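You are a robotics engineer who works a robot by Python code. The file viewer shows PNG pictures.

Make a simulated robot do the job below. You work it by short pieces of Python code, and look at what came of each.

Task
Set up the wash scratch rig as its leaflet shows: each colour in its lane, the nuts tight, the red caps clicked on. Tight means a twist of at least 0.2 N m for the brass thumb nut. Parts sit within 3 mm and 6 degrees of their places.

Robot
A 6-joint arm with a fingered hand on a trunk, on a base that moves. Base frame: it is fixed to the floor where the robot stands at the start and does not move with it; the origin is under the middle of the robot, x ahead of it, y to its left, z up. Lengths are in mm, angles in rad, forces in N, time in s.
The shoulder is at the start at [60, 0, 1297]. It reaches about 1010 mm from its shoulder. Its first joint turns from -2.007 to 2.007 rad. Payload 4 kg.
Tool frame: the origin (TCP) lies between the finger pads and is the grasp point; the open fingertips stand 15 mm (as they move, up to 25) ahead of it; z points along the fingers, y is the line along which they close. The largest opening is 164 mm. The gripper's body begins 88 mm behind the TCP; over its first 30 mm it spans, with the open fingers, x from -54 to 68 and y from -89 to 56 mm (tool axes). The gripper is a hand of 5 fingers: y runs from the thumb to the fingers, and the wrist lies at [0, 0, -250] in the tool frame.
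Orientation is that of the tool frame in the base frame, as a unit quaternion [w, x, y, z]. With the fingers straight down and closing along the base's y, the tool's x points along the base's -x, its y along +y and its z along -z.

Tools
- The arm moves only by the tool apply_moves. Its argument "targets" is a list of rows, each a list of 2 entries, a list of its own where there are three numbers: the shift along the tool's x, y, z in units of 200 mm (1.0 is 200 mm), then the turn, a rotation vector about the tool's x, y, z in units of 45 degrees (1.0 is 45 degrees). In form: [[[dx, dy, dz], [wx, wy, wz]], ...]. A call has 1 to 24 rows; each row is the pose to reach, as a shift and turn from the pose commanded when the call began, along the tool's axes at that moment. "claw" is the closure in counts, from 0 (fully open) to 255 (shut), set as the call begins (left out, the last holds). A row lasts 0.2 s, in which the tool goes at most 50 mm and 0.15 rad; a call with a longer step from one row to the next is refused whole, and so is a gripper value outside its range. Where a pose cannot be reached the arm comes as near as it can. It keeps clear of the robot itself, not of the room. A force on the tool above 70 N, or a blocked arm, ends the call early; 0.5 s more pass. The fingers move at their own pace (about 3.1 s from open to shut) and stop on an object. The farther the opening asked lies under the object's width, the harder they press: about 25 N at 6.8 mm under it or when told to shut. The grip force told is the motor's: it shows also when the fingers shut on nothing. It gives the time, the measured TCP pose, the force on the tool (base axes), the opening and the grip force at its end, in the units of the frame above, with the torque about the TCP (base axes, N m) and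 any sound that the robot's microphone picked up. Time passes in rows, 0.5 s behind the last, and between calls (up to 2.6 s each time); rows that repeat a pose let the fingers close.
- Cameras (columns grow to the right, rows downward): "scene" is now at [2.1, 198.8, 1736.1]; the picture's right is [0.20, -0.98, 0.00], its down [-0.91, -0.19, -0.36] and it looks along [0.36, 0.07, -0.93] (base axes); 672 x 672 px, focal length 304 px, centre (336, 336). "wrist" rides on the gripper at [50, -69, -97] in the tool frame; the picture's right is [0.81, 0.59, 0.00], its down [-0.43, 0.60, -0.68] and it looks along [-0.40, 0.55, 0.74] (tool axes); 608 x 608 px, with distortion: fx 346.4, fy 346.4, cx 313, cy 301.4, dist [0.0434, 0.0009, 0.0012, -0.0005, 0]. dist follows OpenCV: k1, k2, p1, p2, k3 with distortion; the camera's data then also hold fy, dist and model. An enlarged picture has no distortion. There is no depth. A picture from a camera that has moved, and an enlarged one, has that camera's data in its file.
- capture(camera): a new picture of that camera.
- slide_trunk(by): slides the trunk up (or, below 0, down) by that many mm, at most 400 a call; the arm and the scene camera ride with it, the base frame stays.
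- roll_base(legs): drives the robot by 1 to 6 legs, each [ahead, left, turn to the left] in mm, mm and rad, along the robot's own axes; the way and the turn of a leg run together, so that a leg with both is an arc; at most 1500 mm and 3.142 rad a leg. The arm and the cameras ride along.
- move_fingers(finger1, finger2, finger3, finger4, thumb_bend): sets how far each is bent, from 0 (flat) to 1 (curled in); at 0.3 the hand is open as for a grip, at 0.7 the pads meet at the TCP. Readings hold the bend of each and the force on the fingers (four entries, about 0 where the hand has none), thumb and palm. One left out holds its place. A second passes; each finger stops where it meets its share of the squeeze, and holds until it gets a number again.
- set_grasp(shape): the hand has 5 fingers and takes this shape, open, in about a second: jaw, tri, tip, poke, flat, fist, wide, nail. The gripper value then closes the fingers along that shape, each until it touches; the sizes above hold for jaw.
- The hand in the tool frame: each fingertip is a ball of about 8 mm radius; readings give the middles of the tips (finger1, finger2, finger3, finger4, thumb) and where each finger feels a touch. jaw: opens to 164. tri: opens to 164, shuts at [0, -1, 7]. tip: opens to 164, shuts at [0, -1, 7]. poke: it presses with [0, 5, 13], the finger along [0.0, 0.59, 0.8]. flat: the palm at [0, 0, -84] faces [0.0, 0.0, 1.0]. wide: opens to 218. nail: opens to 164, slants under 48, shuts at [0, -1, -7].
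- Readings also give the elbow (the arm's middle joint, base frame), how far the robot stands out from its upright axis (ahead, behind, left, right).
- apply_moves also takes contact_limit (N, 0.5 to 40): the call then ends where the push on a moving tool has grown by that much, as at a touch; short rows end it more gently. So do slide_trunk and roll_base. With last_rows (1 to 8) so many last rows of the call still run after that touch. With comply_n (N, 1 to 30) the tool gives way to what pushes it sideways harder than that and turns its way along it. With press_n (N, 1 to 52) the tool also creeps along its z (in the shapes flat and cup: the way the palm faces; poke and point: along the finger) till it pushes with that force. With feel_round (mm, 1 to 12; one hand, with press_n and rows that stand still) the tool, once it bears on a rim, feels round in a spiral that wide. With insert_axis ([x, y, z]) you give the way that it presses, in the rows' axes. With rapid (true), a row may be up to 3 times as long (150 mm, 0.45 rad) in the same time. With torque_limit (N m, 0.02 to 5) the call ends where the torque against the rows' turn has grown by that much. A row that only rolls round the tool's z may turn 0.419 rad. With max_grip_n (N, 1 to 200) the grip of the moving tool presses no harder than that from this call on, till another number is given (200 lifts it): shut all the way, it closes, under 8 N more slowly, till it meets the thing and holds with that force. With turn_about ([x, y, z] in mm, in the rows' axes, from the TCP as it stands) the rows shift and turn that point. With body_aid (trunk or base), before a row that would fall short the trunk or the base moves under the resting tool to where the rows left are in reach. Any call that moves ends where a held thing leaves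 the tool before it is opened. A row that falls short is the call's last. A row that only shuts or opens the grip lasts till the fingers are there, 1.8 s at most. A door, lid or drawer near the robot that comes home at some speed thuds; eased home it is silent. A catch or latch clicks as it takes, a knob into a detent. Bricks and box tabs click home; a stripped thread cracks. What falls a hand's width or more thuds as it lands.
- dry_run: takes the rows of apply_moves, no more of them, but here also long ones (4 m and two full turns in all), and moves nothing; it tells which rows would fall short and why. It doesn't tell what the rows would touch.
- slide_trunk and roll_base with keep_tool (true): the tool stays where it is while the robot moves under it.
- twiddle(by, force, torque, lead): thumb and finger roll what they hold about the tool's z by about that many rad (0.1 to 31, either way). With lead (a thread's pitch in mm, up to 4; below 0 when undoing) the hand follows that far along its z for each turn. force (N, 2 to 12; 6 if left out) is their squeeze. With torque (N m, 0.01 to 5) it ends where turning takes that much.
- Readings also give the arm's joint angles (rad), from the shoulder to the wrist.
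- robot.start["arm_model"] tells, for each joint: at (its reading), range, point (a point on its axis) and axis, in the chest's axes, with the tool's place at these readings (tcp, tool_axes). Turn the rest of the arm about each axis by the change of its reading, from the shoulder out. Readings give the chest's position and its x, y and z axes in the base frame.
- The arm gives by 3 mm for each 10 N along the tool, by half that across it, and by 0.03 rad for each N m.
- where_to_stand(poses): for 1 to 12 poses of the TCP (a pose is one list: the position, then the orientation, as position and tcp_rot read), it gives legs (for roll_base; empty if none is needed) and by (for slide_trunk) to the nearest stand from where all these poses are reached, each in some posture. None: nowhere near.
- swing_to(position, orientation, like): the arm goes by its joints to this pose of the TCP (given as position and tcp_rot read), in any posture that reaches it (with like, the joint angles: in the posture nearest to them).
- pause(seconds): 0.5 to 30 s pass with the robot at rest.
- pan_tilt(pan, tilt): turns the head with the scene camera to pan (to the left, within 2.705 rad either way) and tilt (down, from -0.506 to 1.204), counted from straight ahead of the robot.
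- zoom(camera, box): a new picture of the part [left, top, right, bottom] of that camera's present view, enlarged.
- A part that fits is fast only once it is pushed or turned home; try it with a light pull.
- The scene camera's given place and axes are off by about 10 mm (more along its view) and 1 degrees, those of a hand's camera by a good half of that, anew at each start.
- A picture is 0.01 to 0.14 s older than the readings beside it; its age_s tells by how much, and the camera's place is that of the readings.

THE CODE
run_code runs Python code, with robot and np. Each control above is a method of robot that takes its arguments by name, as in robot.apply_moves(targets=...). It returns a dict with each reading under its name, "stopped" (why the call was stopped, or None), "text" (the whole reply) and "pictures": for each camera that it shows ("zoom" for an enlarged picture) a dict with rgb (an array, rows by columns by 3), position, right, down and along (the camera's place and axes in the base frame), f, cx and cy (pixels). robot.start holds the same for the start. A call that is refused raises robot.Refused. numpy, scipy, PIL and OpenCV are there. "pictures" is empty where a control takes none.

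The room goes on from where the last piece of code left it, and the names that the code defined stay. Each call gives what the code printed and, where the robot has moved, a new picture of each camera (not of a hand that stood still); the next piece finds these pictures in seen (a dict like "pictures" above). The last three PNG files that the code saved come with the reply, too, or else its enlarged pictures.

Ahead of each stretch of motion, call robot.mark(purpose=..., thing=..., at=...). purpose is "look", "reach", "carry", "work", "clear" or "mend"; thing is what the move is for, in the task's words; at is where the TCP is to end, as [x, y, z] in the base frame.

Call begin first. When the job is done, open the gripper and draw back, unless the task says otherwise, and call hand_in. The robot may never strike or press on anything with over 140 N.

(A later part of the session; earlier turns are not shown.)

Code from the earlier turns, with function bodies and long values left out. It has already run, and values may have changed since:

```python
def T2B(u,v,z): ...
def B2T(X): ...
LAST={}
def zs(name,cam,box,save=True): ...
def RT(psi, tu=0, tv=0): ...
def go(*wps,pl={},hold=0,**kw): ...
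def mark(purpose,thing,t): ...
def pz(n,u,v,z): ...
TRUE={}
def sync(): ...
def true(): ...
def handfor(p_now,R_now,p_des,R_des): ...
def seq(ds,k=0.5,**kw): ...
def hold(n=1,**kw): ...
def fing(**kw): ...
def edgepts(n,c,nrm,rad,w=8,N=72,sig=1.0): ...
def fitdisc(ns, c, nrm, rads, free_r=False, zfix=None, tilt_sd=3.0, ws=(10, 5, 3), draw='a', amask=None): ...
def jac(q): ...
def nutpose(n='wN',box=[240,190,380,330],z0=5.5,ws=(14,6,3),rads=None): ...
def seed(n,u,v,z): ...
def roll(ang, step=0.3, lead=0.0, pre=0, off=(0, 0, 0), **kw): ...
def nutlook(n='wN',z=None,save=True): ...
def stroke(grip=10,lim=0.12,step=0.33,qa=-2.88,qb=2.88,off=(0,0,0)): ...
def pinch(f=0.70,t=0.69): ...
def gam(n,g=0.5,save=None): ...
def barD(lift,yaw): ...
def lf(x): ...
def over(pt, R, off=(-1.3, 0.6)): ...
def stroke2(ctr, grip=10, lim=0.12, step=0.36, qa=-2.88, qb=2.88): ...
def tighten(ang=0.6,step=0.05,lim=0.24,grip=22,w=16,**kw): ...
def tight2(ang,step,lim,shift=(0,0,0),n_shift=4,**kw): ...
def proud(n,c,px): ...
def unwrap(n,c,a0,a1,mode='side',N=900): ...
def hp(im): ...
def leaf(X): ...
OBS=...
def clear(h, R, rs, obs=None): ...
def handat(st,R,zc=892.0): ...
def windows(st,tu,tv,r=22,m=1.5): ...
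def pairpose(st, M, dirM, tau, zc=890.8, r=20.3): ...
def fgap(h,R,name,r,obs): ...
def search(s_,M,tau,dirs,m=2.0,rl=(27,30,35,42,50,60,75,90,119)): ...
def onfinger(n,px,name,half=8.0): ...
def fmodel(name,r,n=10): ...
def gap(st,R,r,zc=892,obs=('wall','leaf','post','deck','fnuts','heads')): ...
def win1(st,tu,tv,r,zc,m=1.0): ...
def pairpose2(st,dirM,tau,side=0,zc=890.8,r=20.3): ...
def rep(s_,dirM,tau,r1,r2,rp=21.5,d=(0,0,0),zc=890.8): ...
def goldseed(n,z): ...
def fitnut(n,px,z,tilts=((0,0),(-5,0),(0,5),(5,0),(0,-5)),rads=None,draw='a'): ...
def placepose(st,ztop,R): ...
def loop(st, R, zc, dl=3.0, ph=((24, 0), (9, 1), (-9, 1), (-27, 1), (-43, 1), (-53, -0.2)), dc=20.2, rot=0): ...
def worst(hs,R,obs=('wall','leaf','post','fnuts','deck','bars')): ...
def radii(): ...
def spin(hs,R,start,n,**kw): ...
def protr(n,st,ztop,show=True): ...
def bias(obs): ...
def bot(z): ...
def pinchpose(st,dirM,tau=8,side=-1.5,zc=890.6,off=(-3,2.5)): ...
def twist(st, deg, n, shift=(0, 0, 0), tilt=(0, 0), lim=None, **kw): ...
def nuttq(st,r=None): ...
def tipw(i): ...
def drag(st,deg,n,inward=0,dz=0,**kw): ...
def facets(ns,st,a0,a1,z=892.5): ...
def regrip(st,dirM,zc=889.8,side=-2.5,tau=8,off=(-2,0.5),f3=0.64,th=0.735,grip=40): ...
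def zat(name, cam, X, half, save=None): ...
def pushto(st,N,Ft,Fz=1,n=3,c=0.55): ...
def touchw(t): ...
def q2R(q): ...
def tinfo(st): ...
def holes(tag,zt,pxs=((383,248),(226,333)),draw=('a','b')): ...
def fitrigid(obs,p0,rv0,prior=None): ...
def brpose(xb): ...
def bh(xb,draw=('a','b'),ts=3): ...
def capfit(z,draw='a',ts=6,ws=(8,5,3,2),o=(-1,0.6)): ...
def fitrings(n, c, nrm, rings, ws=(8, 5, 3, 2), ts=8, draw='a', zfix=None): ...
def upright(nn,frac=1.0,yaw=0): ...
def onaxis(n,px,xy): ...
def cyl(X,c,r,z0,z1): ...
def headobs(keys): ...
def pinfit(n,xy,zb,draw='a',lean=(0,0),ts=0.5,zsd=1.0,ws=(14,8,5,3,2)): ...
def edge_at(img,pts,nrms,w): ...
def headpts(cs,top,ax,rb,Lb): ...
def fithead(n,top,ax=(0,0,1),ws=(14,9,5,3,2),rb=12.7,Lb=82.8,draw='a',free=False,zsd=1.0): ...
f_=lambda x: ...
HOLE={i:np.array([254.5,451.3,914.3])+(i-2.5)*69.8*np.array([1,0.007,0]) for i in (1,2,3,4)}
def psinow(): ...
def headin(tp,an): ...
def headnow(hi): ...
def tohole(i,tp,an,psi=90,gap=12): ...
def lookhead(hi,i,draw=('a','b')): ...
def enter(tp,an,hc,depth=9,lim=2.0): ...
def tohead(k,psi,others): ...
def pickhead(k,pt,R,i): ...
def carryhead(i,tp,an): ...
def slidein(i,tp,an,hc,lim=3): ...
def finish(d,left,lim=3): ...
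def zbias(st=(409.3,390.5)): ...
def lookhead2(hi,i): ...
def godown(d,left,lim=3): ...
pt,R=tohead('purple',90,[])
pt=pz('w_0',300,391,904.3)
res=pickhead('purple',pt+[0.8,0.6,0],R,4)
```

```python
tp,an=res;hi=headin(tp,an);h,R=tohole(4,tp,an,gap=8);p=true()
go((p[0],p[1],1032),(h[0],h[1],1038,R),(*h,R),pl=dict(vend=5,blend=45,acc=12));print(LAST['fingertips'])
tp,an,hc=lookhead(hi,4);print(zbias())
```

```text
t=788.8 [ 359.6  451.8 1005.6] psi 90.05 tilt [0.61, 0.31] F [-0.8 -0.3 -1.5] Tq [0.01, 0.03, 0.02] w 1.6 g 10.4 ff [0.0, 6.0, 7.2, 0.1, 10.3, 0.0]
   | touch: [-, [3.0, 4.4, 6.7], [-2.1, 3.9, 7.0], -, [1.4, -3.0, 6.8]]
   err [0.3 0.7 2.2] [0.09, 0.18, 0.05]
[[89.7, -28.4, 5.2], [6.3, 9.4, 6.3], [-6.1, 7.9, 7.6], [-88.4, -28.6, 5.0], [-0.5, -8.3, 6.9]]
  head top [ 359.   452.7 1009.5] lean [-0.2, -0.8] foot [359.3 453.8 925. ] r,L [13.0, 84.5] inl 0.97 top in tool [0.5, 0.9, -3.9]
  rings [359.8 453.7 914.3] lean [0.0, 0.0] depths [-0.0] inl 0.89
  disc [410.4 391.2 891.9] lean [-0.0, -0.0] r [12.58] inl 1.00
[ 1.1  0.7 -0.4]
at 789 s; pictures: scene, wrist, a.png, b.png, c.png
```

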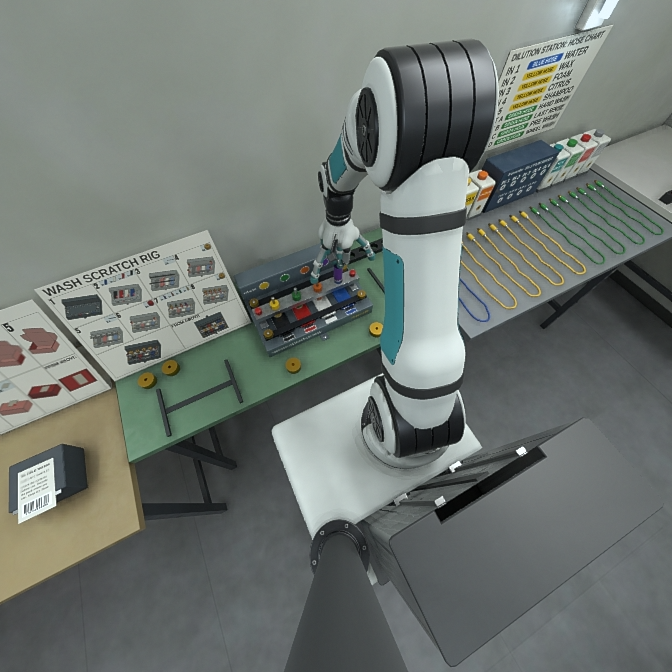

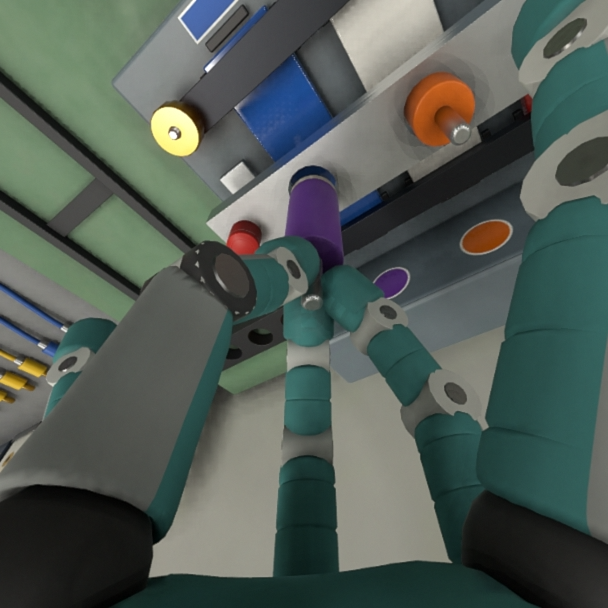

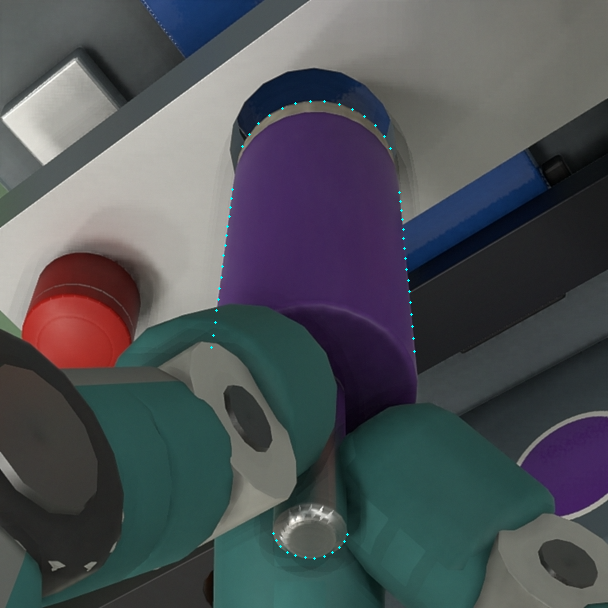

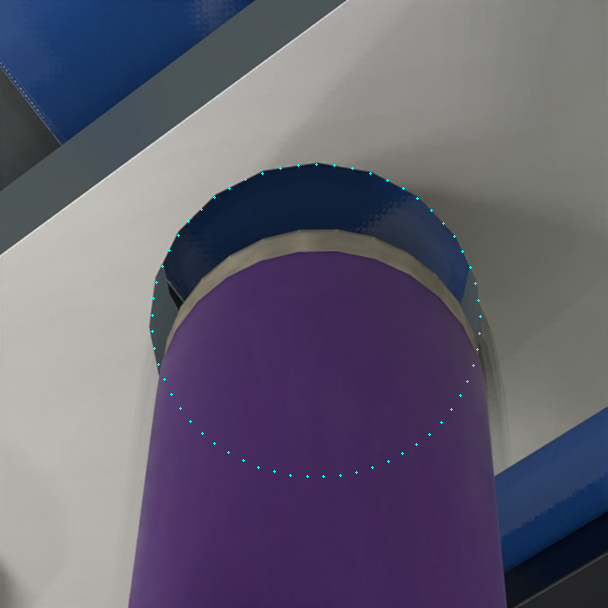

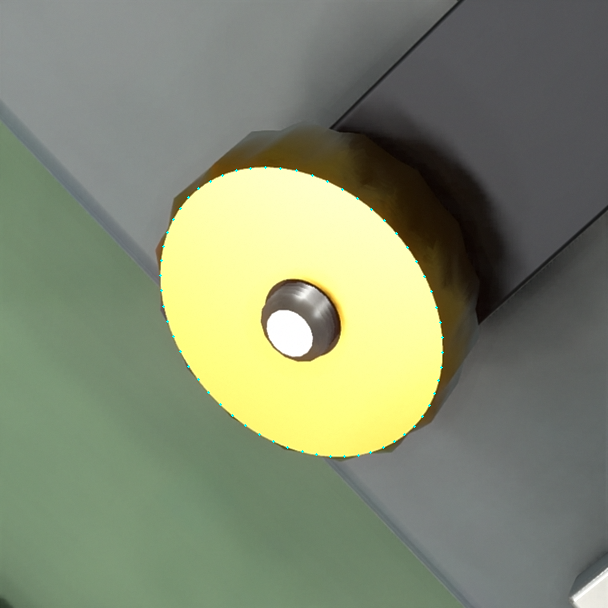

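```python
sync();left=53.0;zz=[3,7,10.5,14,17.5,22,27,32,37,42,46.5,50,52,53.7,55.2,56.5]
r=seq([(0.6,-0.1-1.0*max(0,z-16)/40,-z) for z in zz],k=0,contact_limit=3);print(LAST['fingertips']);zs('w_0','wrist',[220,145,400,325],'w_0')
```

```text
t=792.3 [362.  450.1 953.1] psi 89.97 tilt [0.75, 0.2] F [ 0.1 -0.3  0.3] Tq [0.02, -0.03, 0.03] w 1.0 g 10.3 ff [0.1, 5.0, 3.9, 0.0, 6.6, 0.1]
   | touch: [-, [4.2, 4.9, 5.1], [-1.7, 3.2, 4.5], -, [-0.3, -2.2, 5.2]]
   | stopped in row 15: the force on the tool changed by as much as was asked; the commanded pose now lies on the row's line, as far along as the tool got
[[89.7, -28.4, 5.2], [6.2, 7.1, 6.8], [-4.0, 5.1, 5.3], [-88.4, -28.6, 5.0], [0.8, -5.2, 4.8]]
at 792 s; pictures: scene, wrist, w_0.png
```

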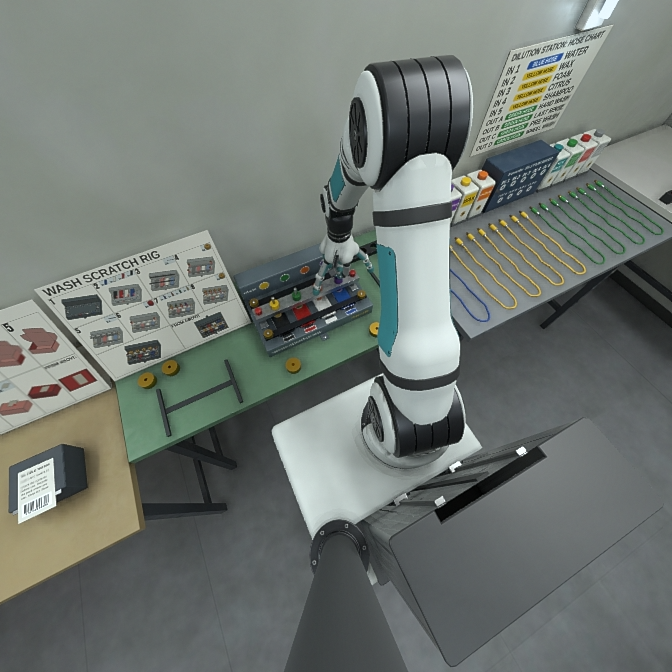

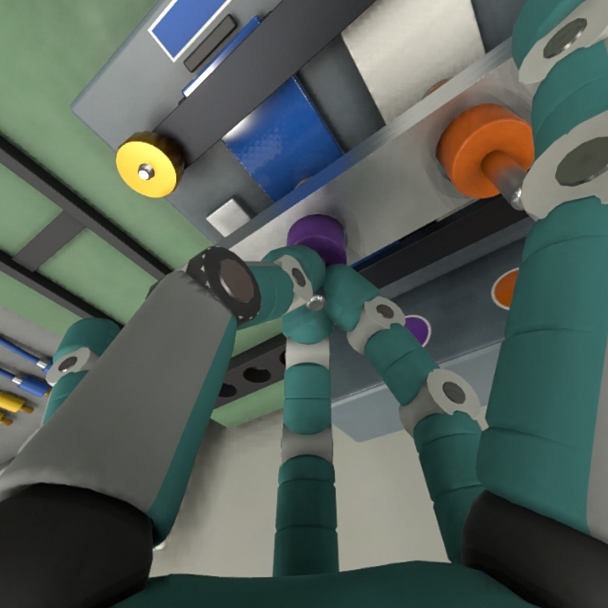

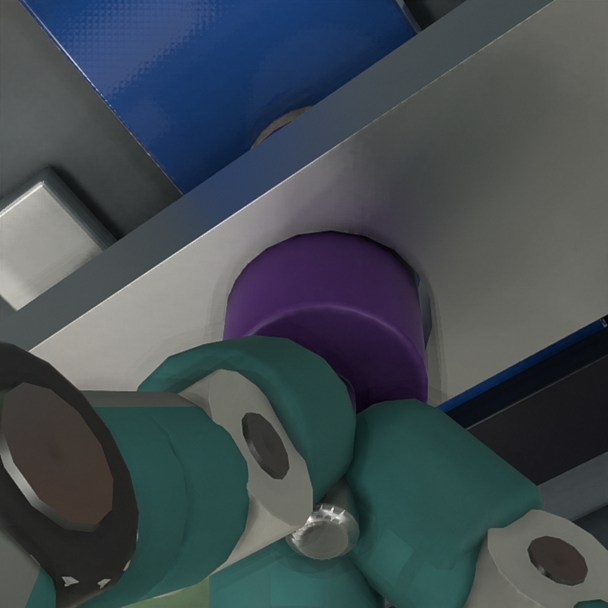

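```python
WT={1:np.array([409.6,285.2,839.1]),2:np.array([129.2,290.2,839.1]),3:np.array([-197.0,444.0,839.1]),4:np.array([-265.0,436.8,839.1])}
sync();p=true();mark('clear','purple head',(p[0],p[1],990));hold(1,w=24);sync();p=true();R=RT(90);h=over(WT[1],R)
mark('reach','brass weight',(h[0],h[1],838))
go((p[0],p[1],p[2]+40),(h[0]-8,h[1]+25,975),(h[0],h[1],930),(h[0],h[1],868,R),pl=dict(vend=8,blend=28),w=57)
def wtfit(n,X,draw='a',ts=0.3,zsd=0.7,nrm=(0,0,1),rw=21.6,ws=(20,12,6,3,2),free=False):
    zat(n,'wrist',X,75,False)
    cc,nn=fitdisc(n,T2B(*X),T2B(*nrm),[rw,4.6],zfix=(X[2],zsd),tilt_sd=ts,ws=ws,draw=draw,free_r=free);return B2T(cc),B2T(nn)
c,nn=wtfit('w_0',WT[1],zsd=0.05,free=True)
zs('sA','scene',[250,255,370,375])
```

```text
t=794.0 [360.8 449.3 953.4] psi 89.90 tilt [0.74, 0.15] F [ 0.   0.1 -0.3] Tq [0.0, 0.0, -0.03] w 22.8 g 0.1 ff [0.0, 0.0, 0.0, 0.1, 0.0, 0.1]
   err [-1.2 -0.8  0.3] [-0.05, 0.01, -0.07]
t=796.7 [408.2 285.4 868.7] psi 89.97 tilt [0.3, -0.08] F [-0.6 -0.2 -0.2] Tq [-0.02, 0.01, -0.01] w 56.9 g 0.1 ff [0.0, 0.1, 0.0, 0.1, 0.0, 0.0]
   err [-0.1  0.8  0.7] [-0.08, -0.3, -0.03]
  disc [409.3 285.2 839.1] lean [-0.0, -0.0] r [22.07, 4.78] inl 0.99
at 797 s; pictures: scene, wrist, a.png, sA.png
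```

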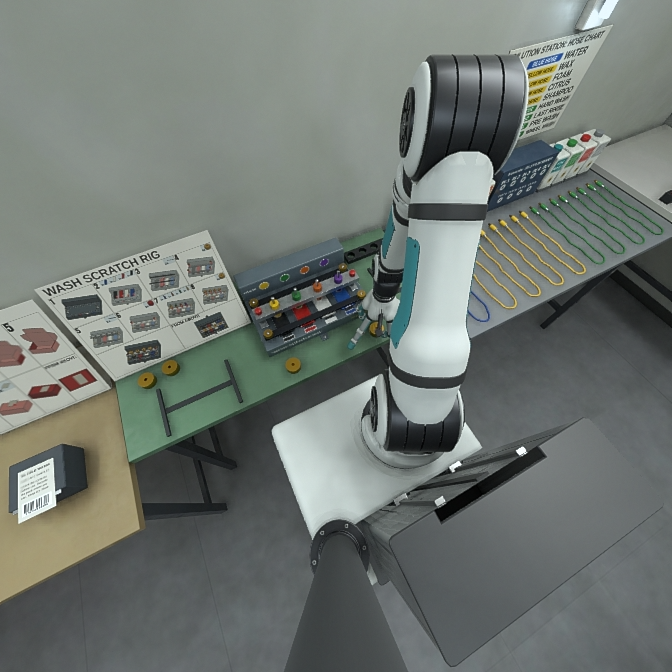

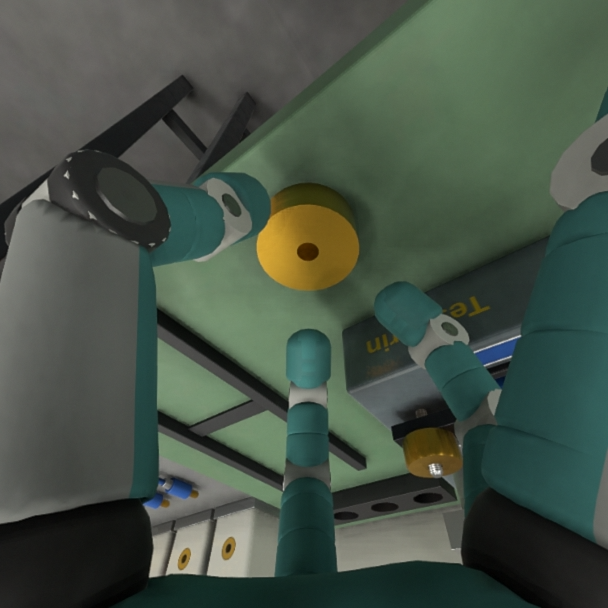

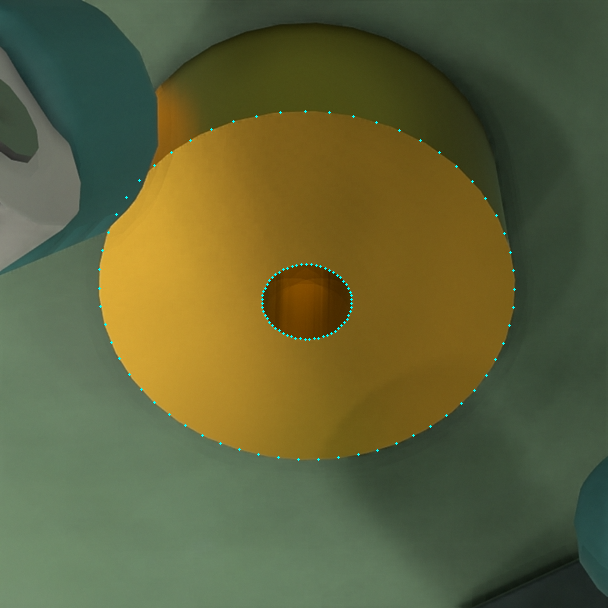

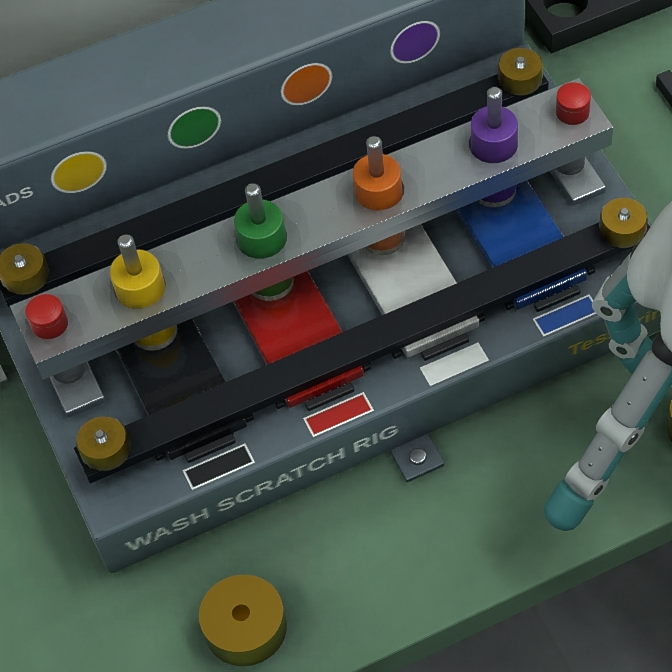

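```python
for px in ((126,241),(252,190),(374,143),(494,93)): print(pz('sA',*px,956.2))
print(pz('sA',100,437,896.6),pz('sA',624,214,896.6),pz('sA',520,62,896.6),pz('sA',19,261,896.6))
def wtheld(zt,draw='a'):
    X=true()+B2T(TRUE['R']@np.array([-1.3,0.6,zt]));zat('w_0','wrist',X,90,False)
    cc,nn=fitdisc('w_0',T2B(*X),-TRUE['R'][:,2],[22.05,4.78],tilt_sd=6,ws=(16,10,5,3,2),draw=draw);t=TRUE['R'].T@(cc-TRUE['p']);print('   in tool',t);return B2T(cc),B2T(nn),t
def pickwt(c,R,i):
    h=over(c,R);sync()
    go((h[0],h[1],850,R),(h[0],h[1],838.3,R),pl=dict(vmax=14,vend=3),contact_limit=3,k=0)
    if LAST['stopped'] and true()[2]>840: return None
    sync();hold(1,w=38,max_grip_n=14);sync();zg=true()[2]
    mark('carry','brass weight',HOLE[i]+[0,0,35])
    seq([(0,0,2),(0,0,6),(0,0,11)],k=0);print(LAST['fingertips'])
    return wtheld(zg-839.3)
res=pickwt(c,R,4)
```

```text
[150.2 451.1 956.2]
[219.7 451.9 956.2]
[288.7 451.4 956.2]
[360.1 453.1 956.2]
[ 99.4 386.9 896.6] [408.3 389.2 896.6] [407.6 513.3 896.6] [ 98.7 511.  896.6]
t=798.6 [409.2 283.5 837.9] psi 89.96 tilt [-0.13, 0.08] F [-0.6  0.6 -0.2] Tq [-0.01, 0.03, 0.02] w 56.9 g 0.1 ff [0.0, 0.0, 0.1, 0.0, 0.0, 0.1]
   err [ 1.2 -1.1 -0.4] [0.08, 0.13, -0.04]
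t=800.1 [409.2 283.6 837.6] psi 89.93 tilt [-0.12, 0.07] F [-0.4  0.5  0.4] Tq [-0.02, 0.01, -0.02] w 41.4 g 13.7 ff [0.0, 6.7, 7.0, 0.1, 10.9, 0.0]
   | touch: [-, [11.4, 18.6, 6.0], [-12.0, 18.7, 6.4], -, [-1.2, -23.0, 5.4]]
   err [-0.   0.1 -0.3] [-0.0, -0.0, -0.03]
t=801.1 [406.8 284.6 846.8] psi 90.11 tilt [-0.12, 0.09] F [-0.2 -1.1 -2.2] Tq [0.04, 0.02, -0.01] w 41.4 g 13.0 ff [0.0, 6.5, 6.8, 0.0, 10.4, 0.1]
   | touch: [-, [12.2, 18.1, 5.3], [-11.5, 17.5, 5.4], -, [-0.8, -21.0, 5.4]]
   err [-2.5  1.  -1.8] [0.01, -0.0, 0.18]
[[95.0, -31.2, 3.1], [16.1, 21.8, 5.9], [-15.5, 23.5, 6.2], [-95.4, -31.3, 3.8], [-0.2, -26.9, 5.8]]
  disc [408.  285.  848.4] lean [0.2, -0.2] r [22.05, 4.78] inl 0.99
   in tool [-1.3  0.5 -1.6]
at 801 s; pictures: scene, wrist, a.png
```

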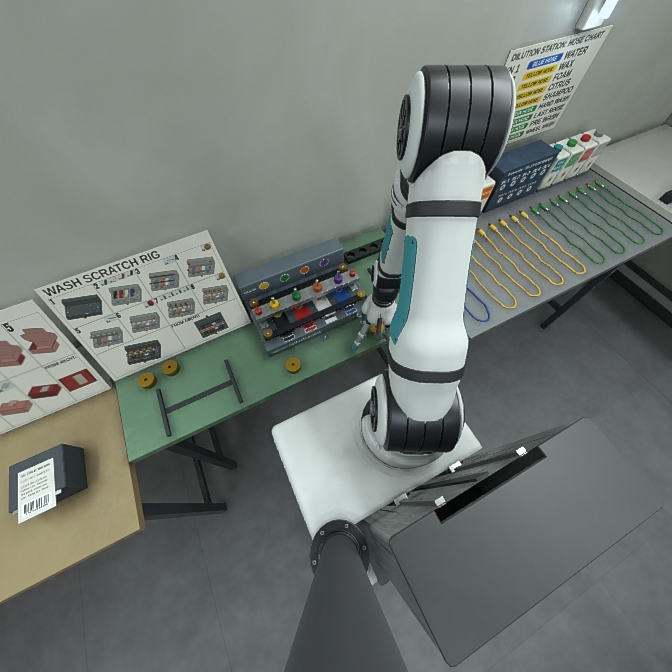

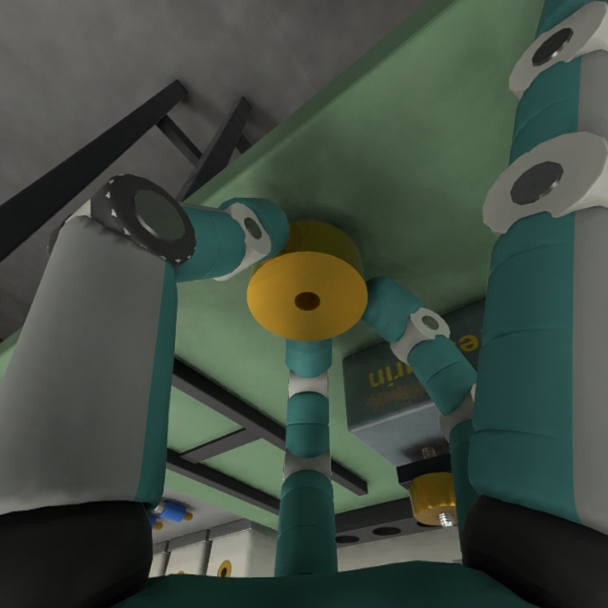

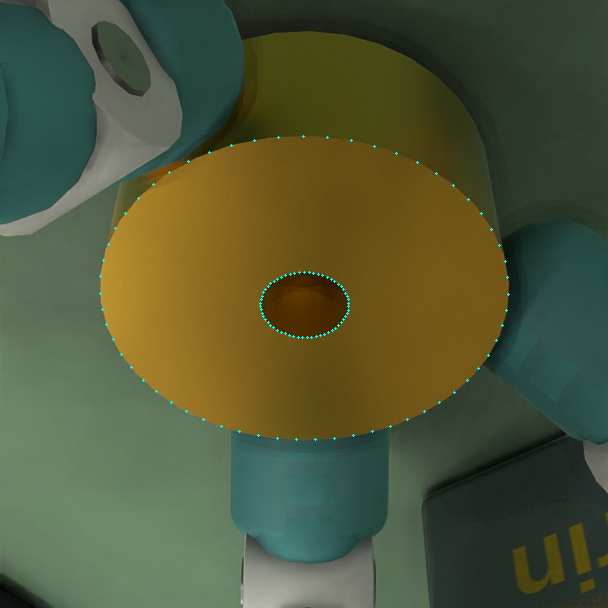

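```python
PIN={1:(150.8,452.2),2:(220.4,453.0),3:(289.6,452.4),4:(361.1,454.1)}
def carrywt(i,res,psi=90,via=None):
    c,nn,t=res;sync();D=upright(nn,1.0,psi-psinow());h,R=handfor(c-18.5*nn,np.eye(3),(*PIN[i],966),D);p=true()
    wps=[(p[0],p[1],p[2]+70)]+(via or [])+[(h[0],h[1]-25,1012,R),(h[0],h[1],1005),(*h,R)]
    go(*wps,pl=dict(vmax=36,vend=5,blend=45,acc=10));print(LAST['fingertips'])
    res=wtheld(t[2]);zat('w_1','wrist',(*PIN[i],930),50,False)
    hc,_,_=fitrings('w_1',(*PIN[i],929.6),(0,0,1),[(12.6,0,0.01,True)],ws=(14,9,5,3,2),ts=0.05,zfix=(929.6,0.05),draw='b')
    return res,hc
res,hc=carrywt(4,res,90,[(390,340,1005)]);print(zbias())
```

```text
t=804.4 [361.3 453.  984.2] psi 90.01 tilt [0.03, -0.07] F [ 0.8  0.5 -3.1] Tq [-0.01, -0.02, 0.02] w 41.6 g 13.8 ff [0.0, 6.3, 7.6, 0.0, 10.3, 0.0]
   | touch: [-, [11.1, 18.8, 5.8], [-12.8, 19.3, 6.1], -, [-1.6, -21.7, 5.4]]
   err [ 1.5 -0.6  1.2] [0.02, -0.0, 0.01]
[[95.0, -31.2, 3.1], [16.1, 21.8, 5.9], [-15.5, 23.5, 6.2], [-95.4, -31.3, 3.8], [-0.2, -26.9, 5.8]]
  disc [362.9 453.6 985.6] lean [0.2, 0.1] r [22.05, 4.78] inl 0.99
   in tool [-1.6  0.6 -1.5]
  rings [361.9 454.3 929.6] lean [0.0, 0.0] depths [-0.0] inl 0.70
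  disc [411.6 390.5 892.6] lean [-0.1, -0.0] r [12.58] inl 1.00
[2.3 0.  0.3]
at 804 s; pictures: scene, wrist, a.png, b.png, c.png
```

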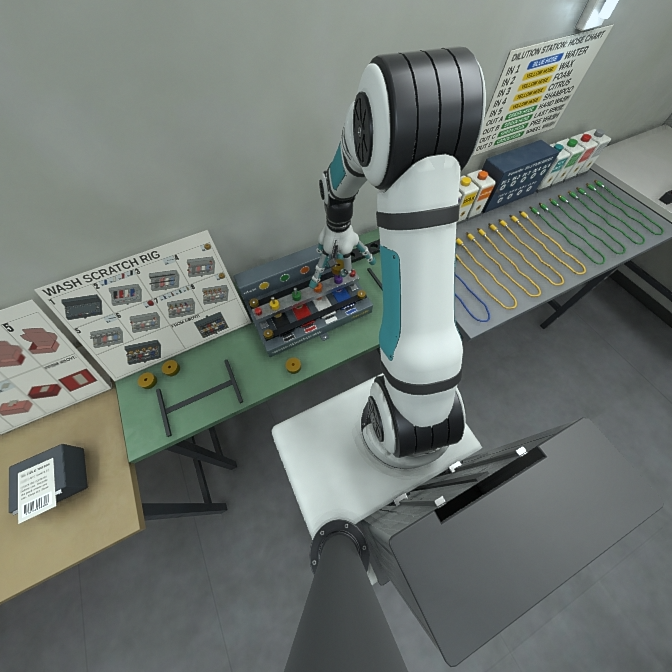

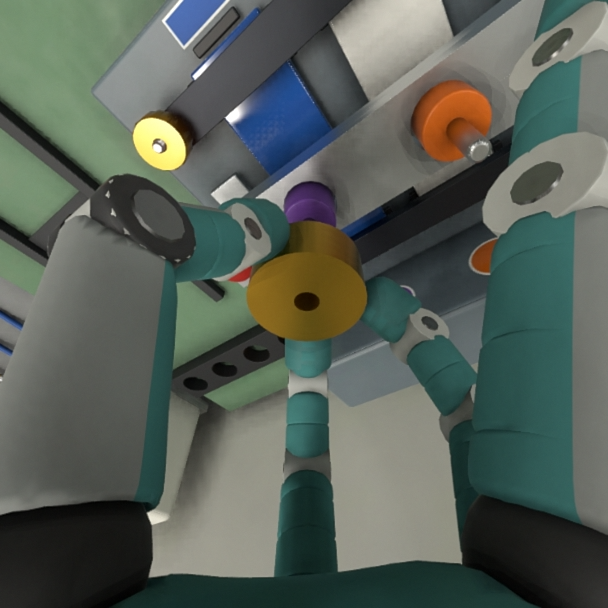

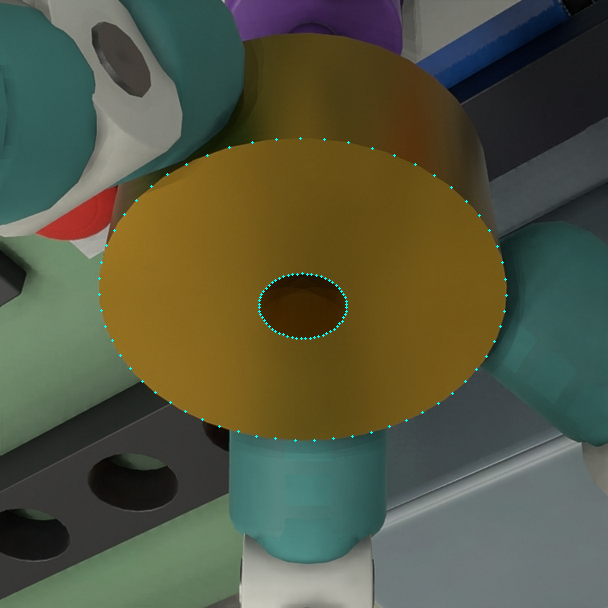

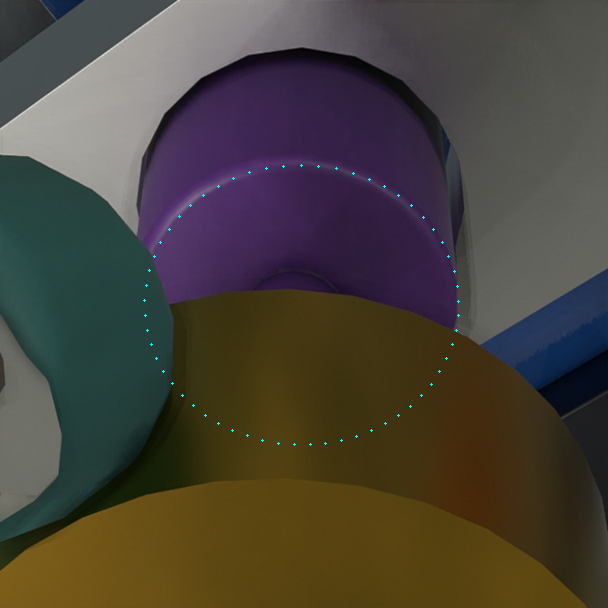

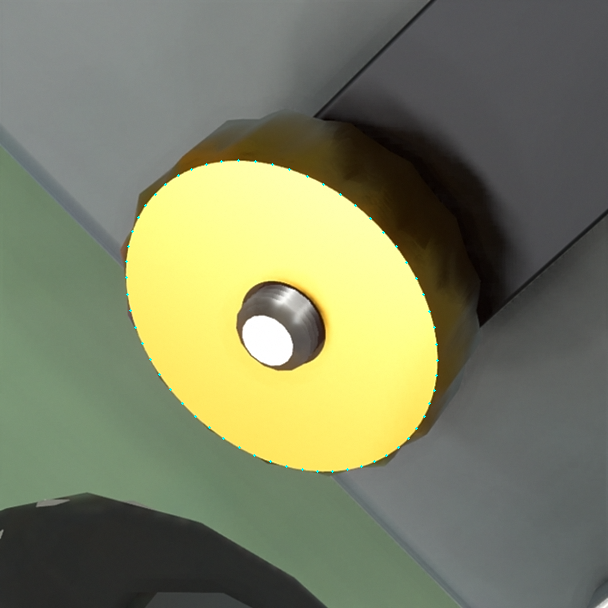

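```python
import inspect
print(true())
```

```text
[361.3 453.  984.2]
at 804 s; pictures: none, as the robot has not moved
```

```python
zat('w_0','wrist',(361.5,454,955),70,True)
zs('s_0','scene',[240,250,380,390],True)
```

```text
at 804 s; pictures: w_0.png, s_0.png
```

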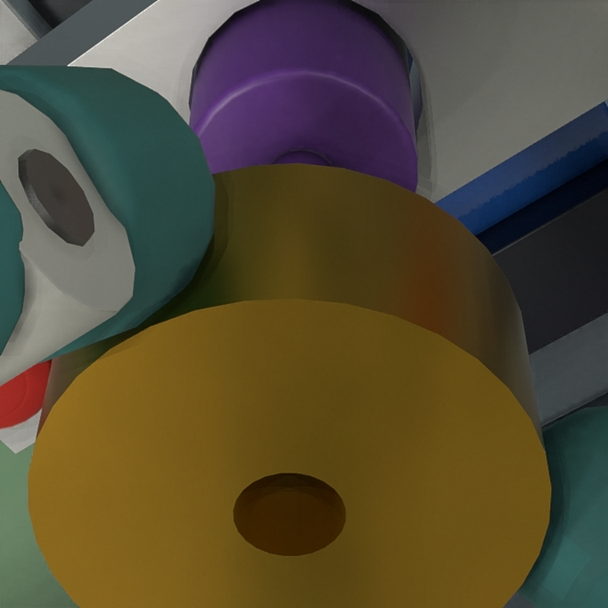

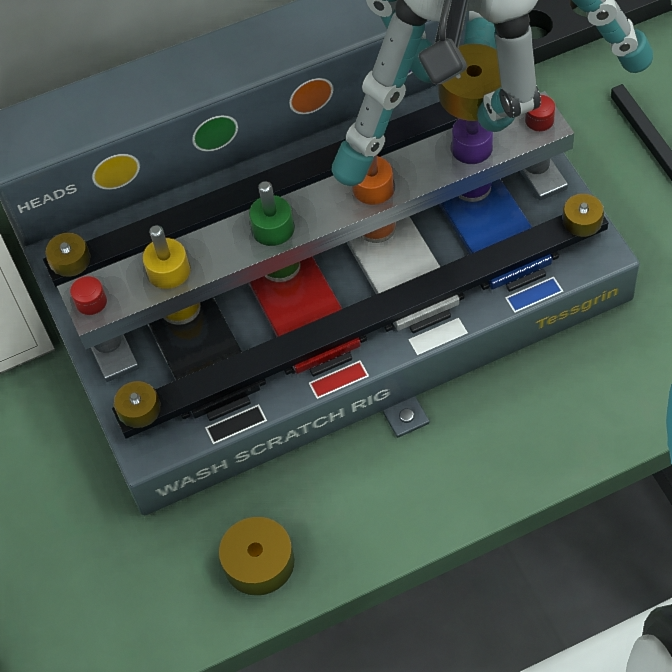

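```python
mark('carry','brass weight',(360.8,453.5,946.7))
sync()
seq([(-0.5,0.45,-3),(-0.5,0.45,-7),(-0.5,0.45,-10),(-0.5,0.45,-12),(-0.5,0.45,-14),(-0.5,0.45,-17)],k=0,contact_limit=3)
print(true(),LAST['stopped'],LAST['ft_force'])
```

```text
t=805.9 [360.2 453.7 966.5] psi 89.88 tilt [0.05, -0.13] F [-0.3 -0.4 -2.9] Tq [0.01, 0.01, 0.0] w 41.5 g 13.0 ff [0.1, 6.8, 7.8, 0.1, 10.6, 0.0]
   | touch: [-, [10.6, 17.6, 5.9], [-13.0, 19.6, 5.9], -, [-0.6, -20.5, 6.1]]
   err [-0.6  0.2 -0.7] [-0.07, -0.02, -0.13]
[360.2 453.7 966.5] None [-0.5, -0.1, -2.9]
at 806 s; pictures: scene, wrist
```

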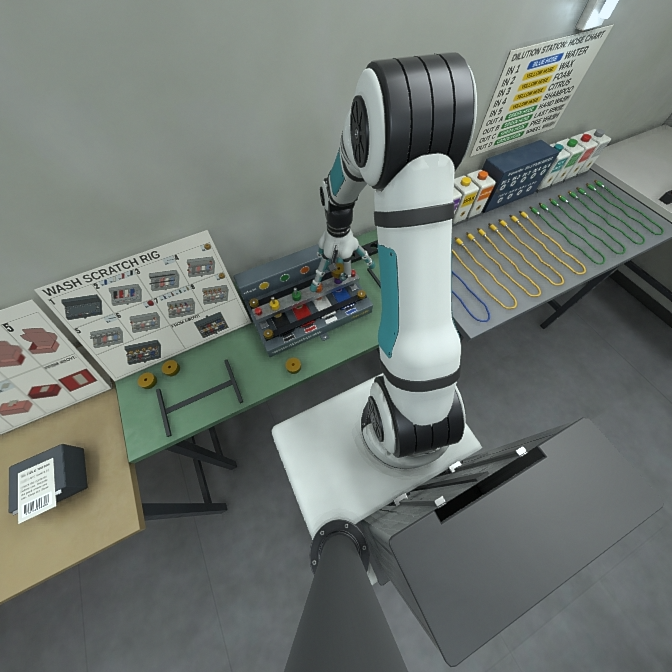

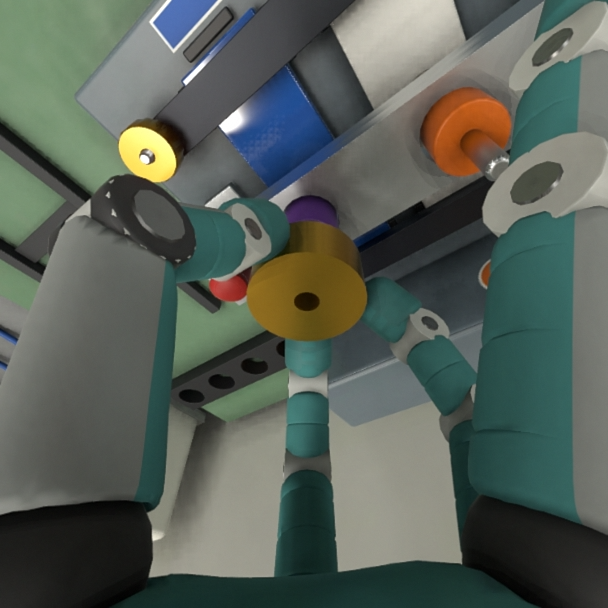

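```python
sync()
seq([(0.2,0,-4),(0.3,0,-9),(0.3,0,-13),(0.3,0,-16),(0.3,0,-18),(0.3,0,-19.5),(0.3,0,-21),(0.3,0,-22)],k=0,contact_limit=3)
print(true(),LAST['stopped'],LAST['ft_force'])
zat('w_0','wrist',(361.5,454,940),80,True)
```

```text
t=807.8 [361.1 452.8 950.3] psi 89.97 tilt [0.04, -0.18] F [-1.  -1.5 -0.4] Tq [-0.04, 0.08, 0.02] w 41.6 g 14.3 ff [0.0, 6.6, 7.7, 0.0, 11.0, 0.0]
   | touch: [-, [12.3, 18.2, 6.5], [-13.2, 18.8, 6.2], -, [-1.1, -20.2, 6.1]]
   | stopped in row 7: the force on the tool changed by as much as was asked; the commanded pose now lies on the row's line, as far along as the tool got
[361.1 452.8 950.3] stopped in row 7: the force on the tool changed by as much as was asked; the commanded pose now lies on the row's line, as far along as the tool got [-1.7, -0.6, -0.4]
at 808 s; pictures: scene, wrist, w_0.png
```

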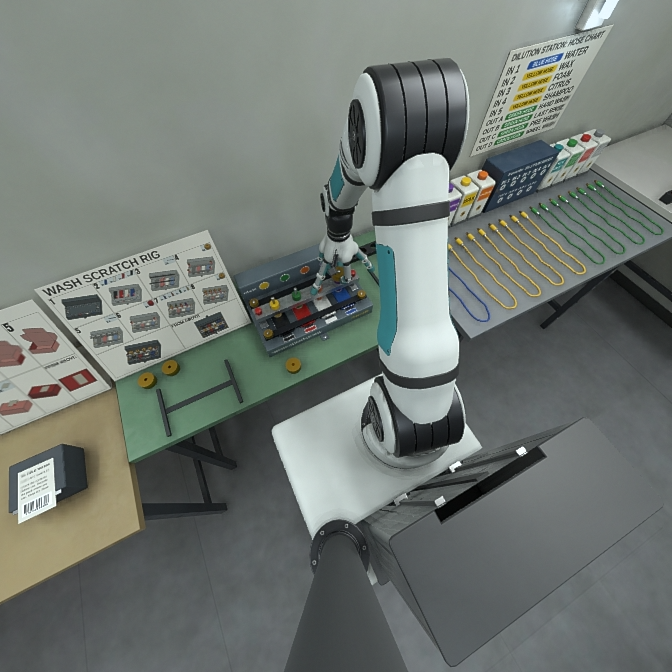

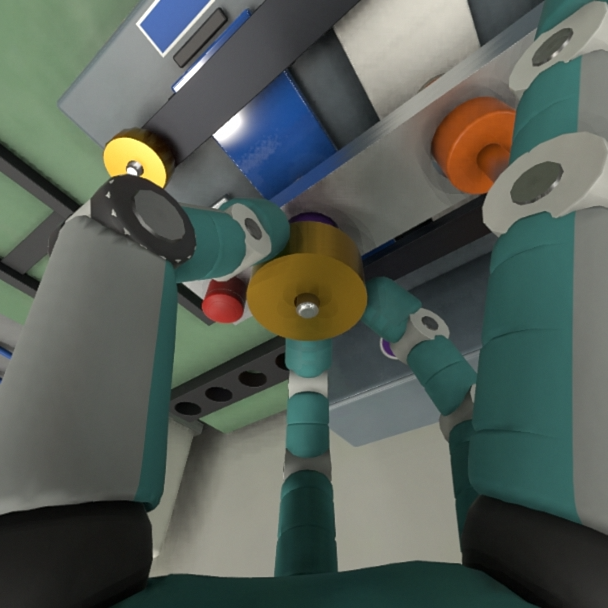

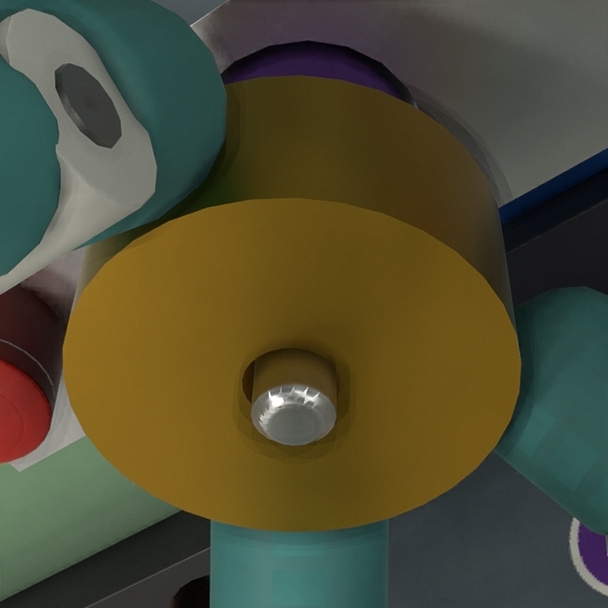

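```python
sync()
seq([(-0.4,-0.3,-1.2),(-0.4,-0.3,-2.4),(-0.4,-0.3,-3.6),(-0.4,-0.3,-4.6)],k=0,contact_limit=3.5)
print(true(),LAST['stopped'],LAST['ft_force'])
r_=wtheld(-1.5);print(r_)
```

```text
t=809.1 [360.8 452.7 950.2] psi 89.97 tilt [0.04, -0.21] F [-1.6 -1.2 -0.6] Tq [-0.02, 0.06, 0.0] w 41.0 g 13.3 ff [0.1, 6.5, 7.8, 0.0, 10.8, 0.0]
   | touch: [-, [12.2, 17.9, 5.7], [-13.9, 19.4, 5.9], -, [-1.2, -21.3, 6.1]]
   | stopped in row 4: the force on the tool changed by as much as was asked; the commanded pose now lies on the row's line, as far along as the tool got
[360.8 452.7 950.2] stopped in row 4: the force on the tool changed by as much as was asked; the commanded pose now lies on the row's line, as far along as the tool got [-2.0, 0.0, -0.6]
  disc [362.4 453.2 951.7] lean [1.3, 0.2] r [22.05, 4.78] inl 0.91
   in tool [-1.6  0.5 -1.5]
(array([362.4, 453.2, 951.7]), array([0., 0., 1.]), array([-1.6,  0.5, -1.5]))
at 809 s; pictures: scene, wrist, a.png
```

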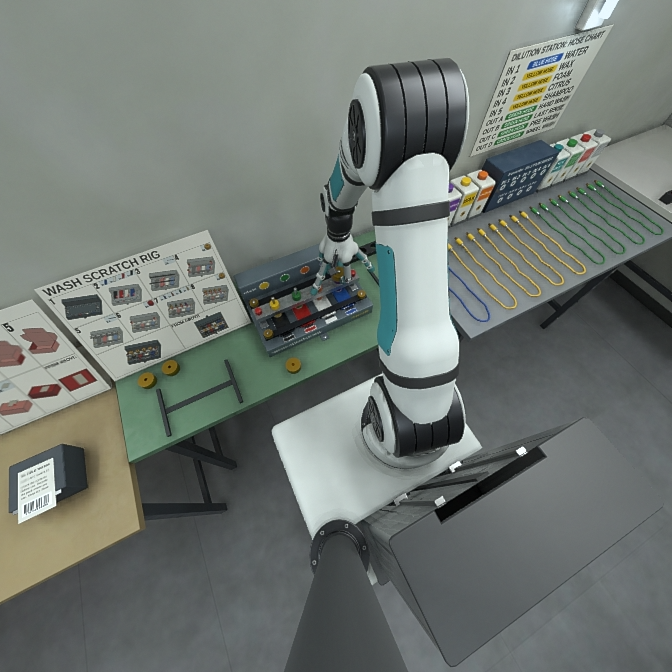

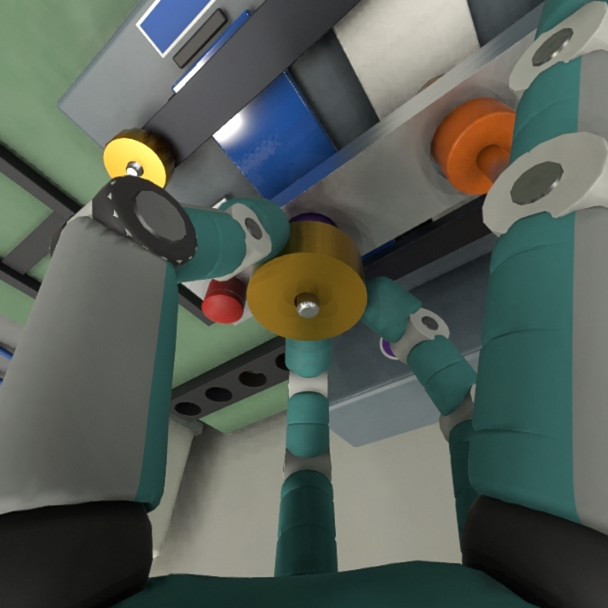

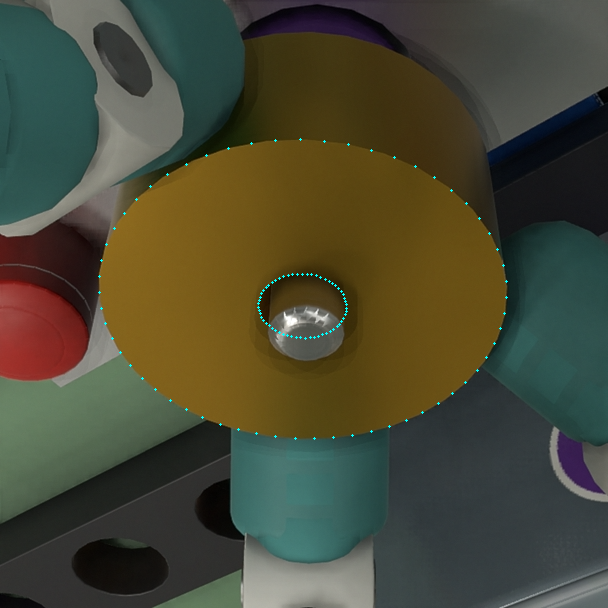

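```python
zat('w_1','wrist',(289.6,452.4,938),70,True)
zat('s_0','scene',(330,452,940),28,True)
zat('s_1','scene',(185,452,935),28,True)
```

```text
at 809 s; pictures: w_1.png, s_0.png, s_1.png
```

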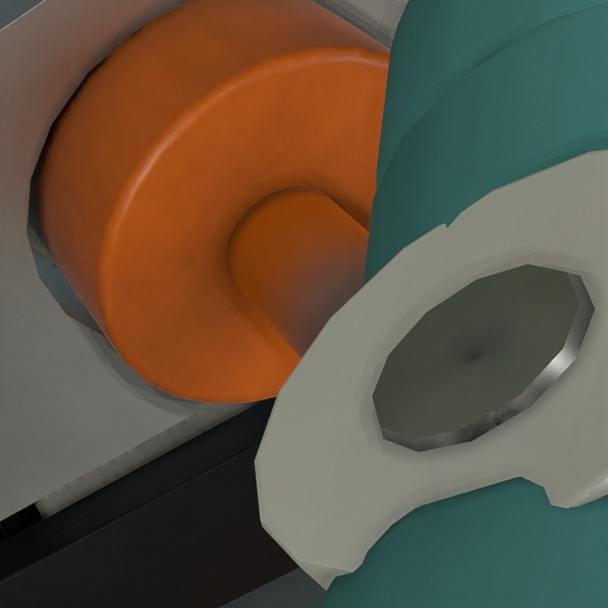

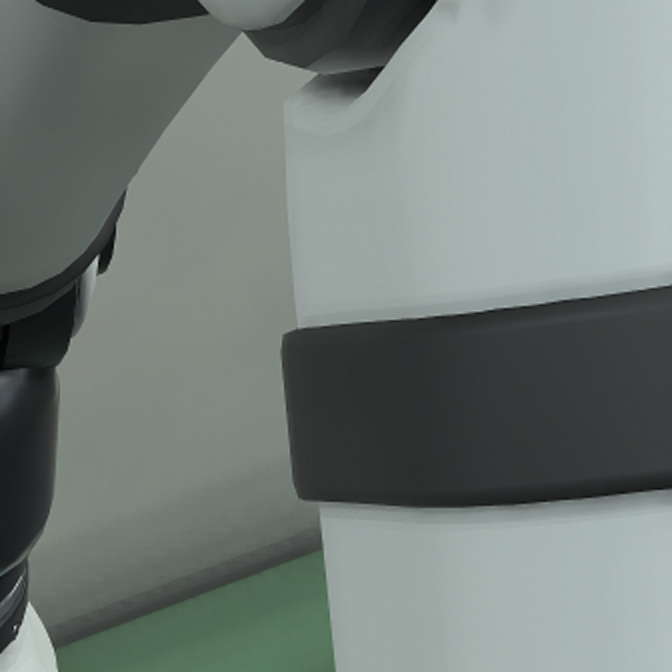

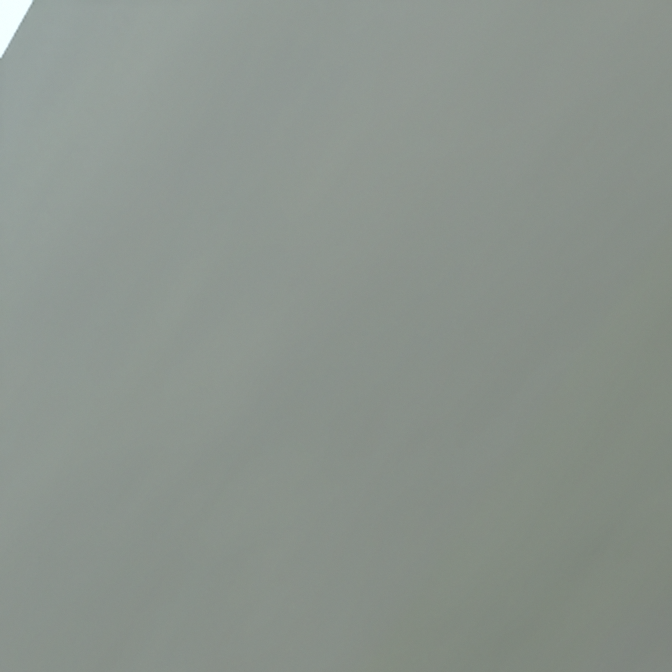

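```python
fitrings('w_1',(289.6,452.4,929.6),(0,0,1),[(12.6,0,0.01,True),(3.95,0,0.01,True)],ws=(20,14,9,5,3,2),ts=0.05,draw='b')
zs('s_0','scene',[305,245,365,305],True)
print(LAST['fingertips'])
```

```text
  rings [289.6 447.9 936.2] lean [0.0, -0.0] depths [0.0, -0.0] inl 0.69
[[95.0, -31.2, 3.1], [16.1, 21.8, 5.9], [-15.5, 23.5, 6.2], [-95.4, -31.3, 3.8], [0.4, -27.2, 6.0]]
at 809 s; pictures: b.png, s_0.png
```

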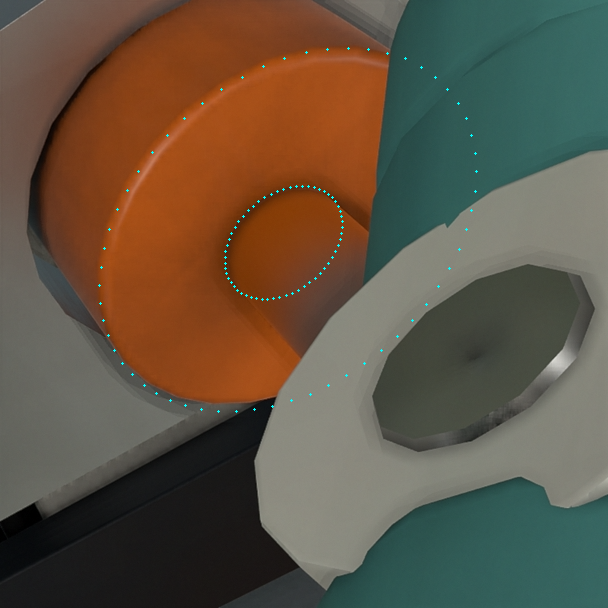

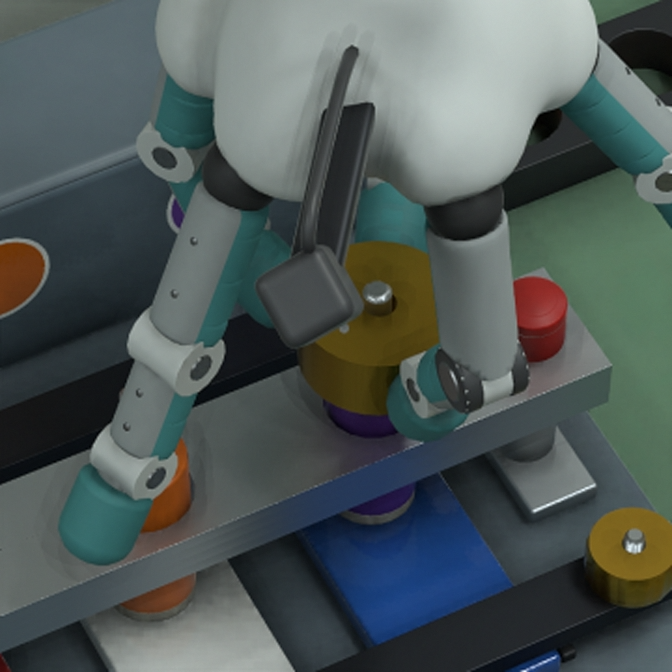

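```python
print(list(OBS))
for psi in (75,82,90):
    R=RT(psi);h=over((*WT[2][:2],838.3),R);print(psi,clear(h,R,dict(f1=119,f2=37,f3=37,f4=119,th=37)))
print(WT)
```

```text
['wall', 'leaf', 'post', 'bars', 'deck', 'fnuts', 'heads', 'oh', 'carton', 'room', 'brnut']
75 {'wall': (187.7, 'f2'), 'leaf': (137.3, 'f2'), 'post': (-101.2, 'th'), 'bars': (18.7, 'f2'), 'deck': (-4.3, 'f2'), 'fnuts': (-73.8, 'th'), 'heads': (367.6, 'f3'), 'oh': (73.0, 'cam'), 'carton': (566.1, 'f3'), 'room': (319.7, 'f2'), 'brnut': (272.0, 'f3')}
82 {'wall': (191.1, 'f2'), 'leaf': (138.0, 'f2'), 'post': (-101.2, 'th'), 'bars': (22.1, 'f2'), 'deck': (-1.4, 'f2'), 'fnuts': (-73.8, 'th'), 'heads': (368.2, 'f3'), 'oh': (73.0, 'cam'), 'carton': (563.6, 'f4'), 'room': (323.1, 'f2'), 'brnut': (272.7, 'f3')}
90 {'wall': (196.0, 'f2'), 'leaf': (139.9, 'f2'), 'post': (-101.2, 'th'), 'bars': (27.0, 'f2'), 'deck': (3.0, 'f2'), 'fnuts': (-73.8, 'th'), 'heads': (370.2, 'f3'), 'oh': (73.0, 'cam'), 'carton': (548.8, 'f4'), 'room': (328.0, 'f2'), 'brnut': (274.9, 'f3')}
{1: array([409.6, 285.2, 839.1]), 2: array([129.2, 290.2, 839.1]), 3: array([-197. ,  444. ,  839.1]), 4: array([-265. ,  436.8,  839.1])}
at 809 s; pictures: none, as the robot has not moved
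```

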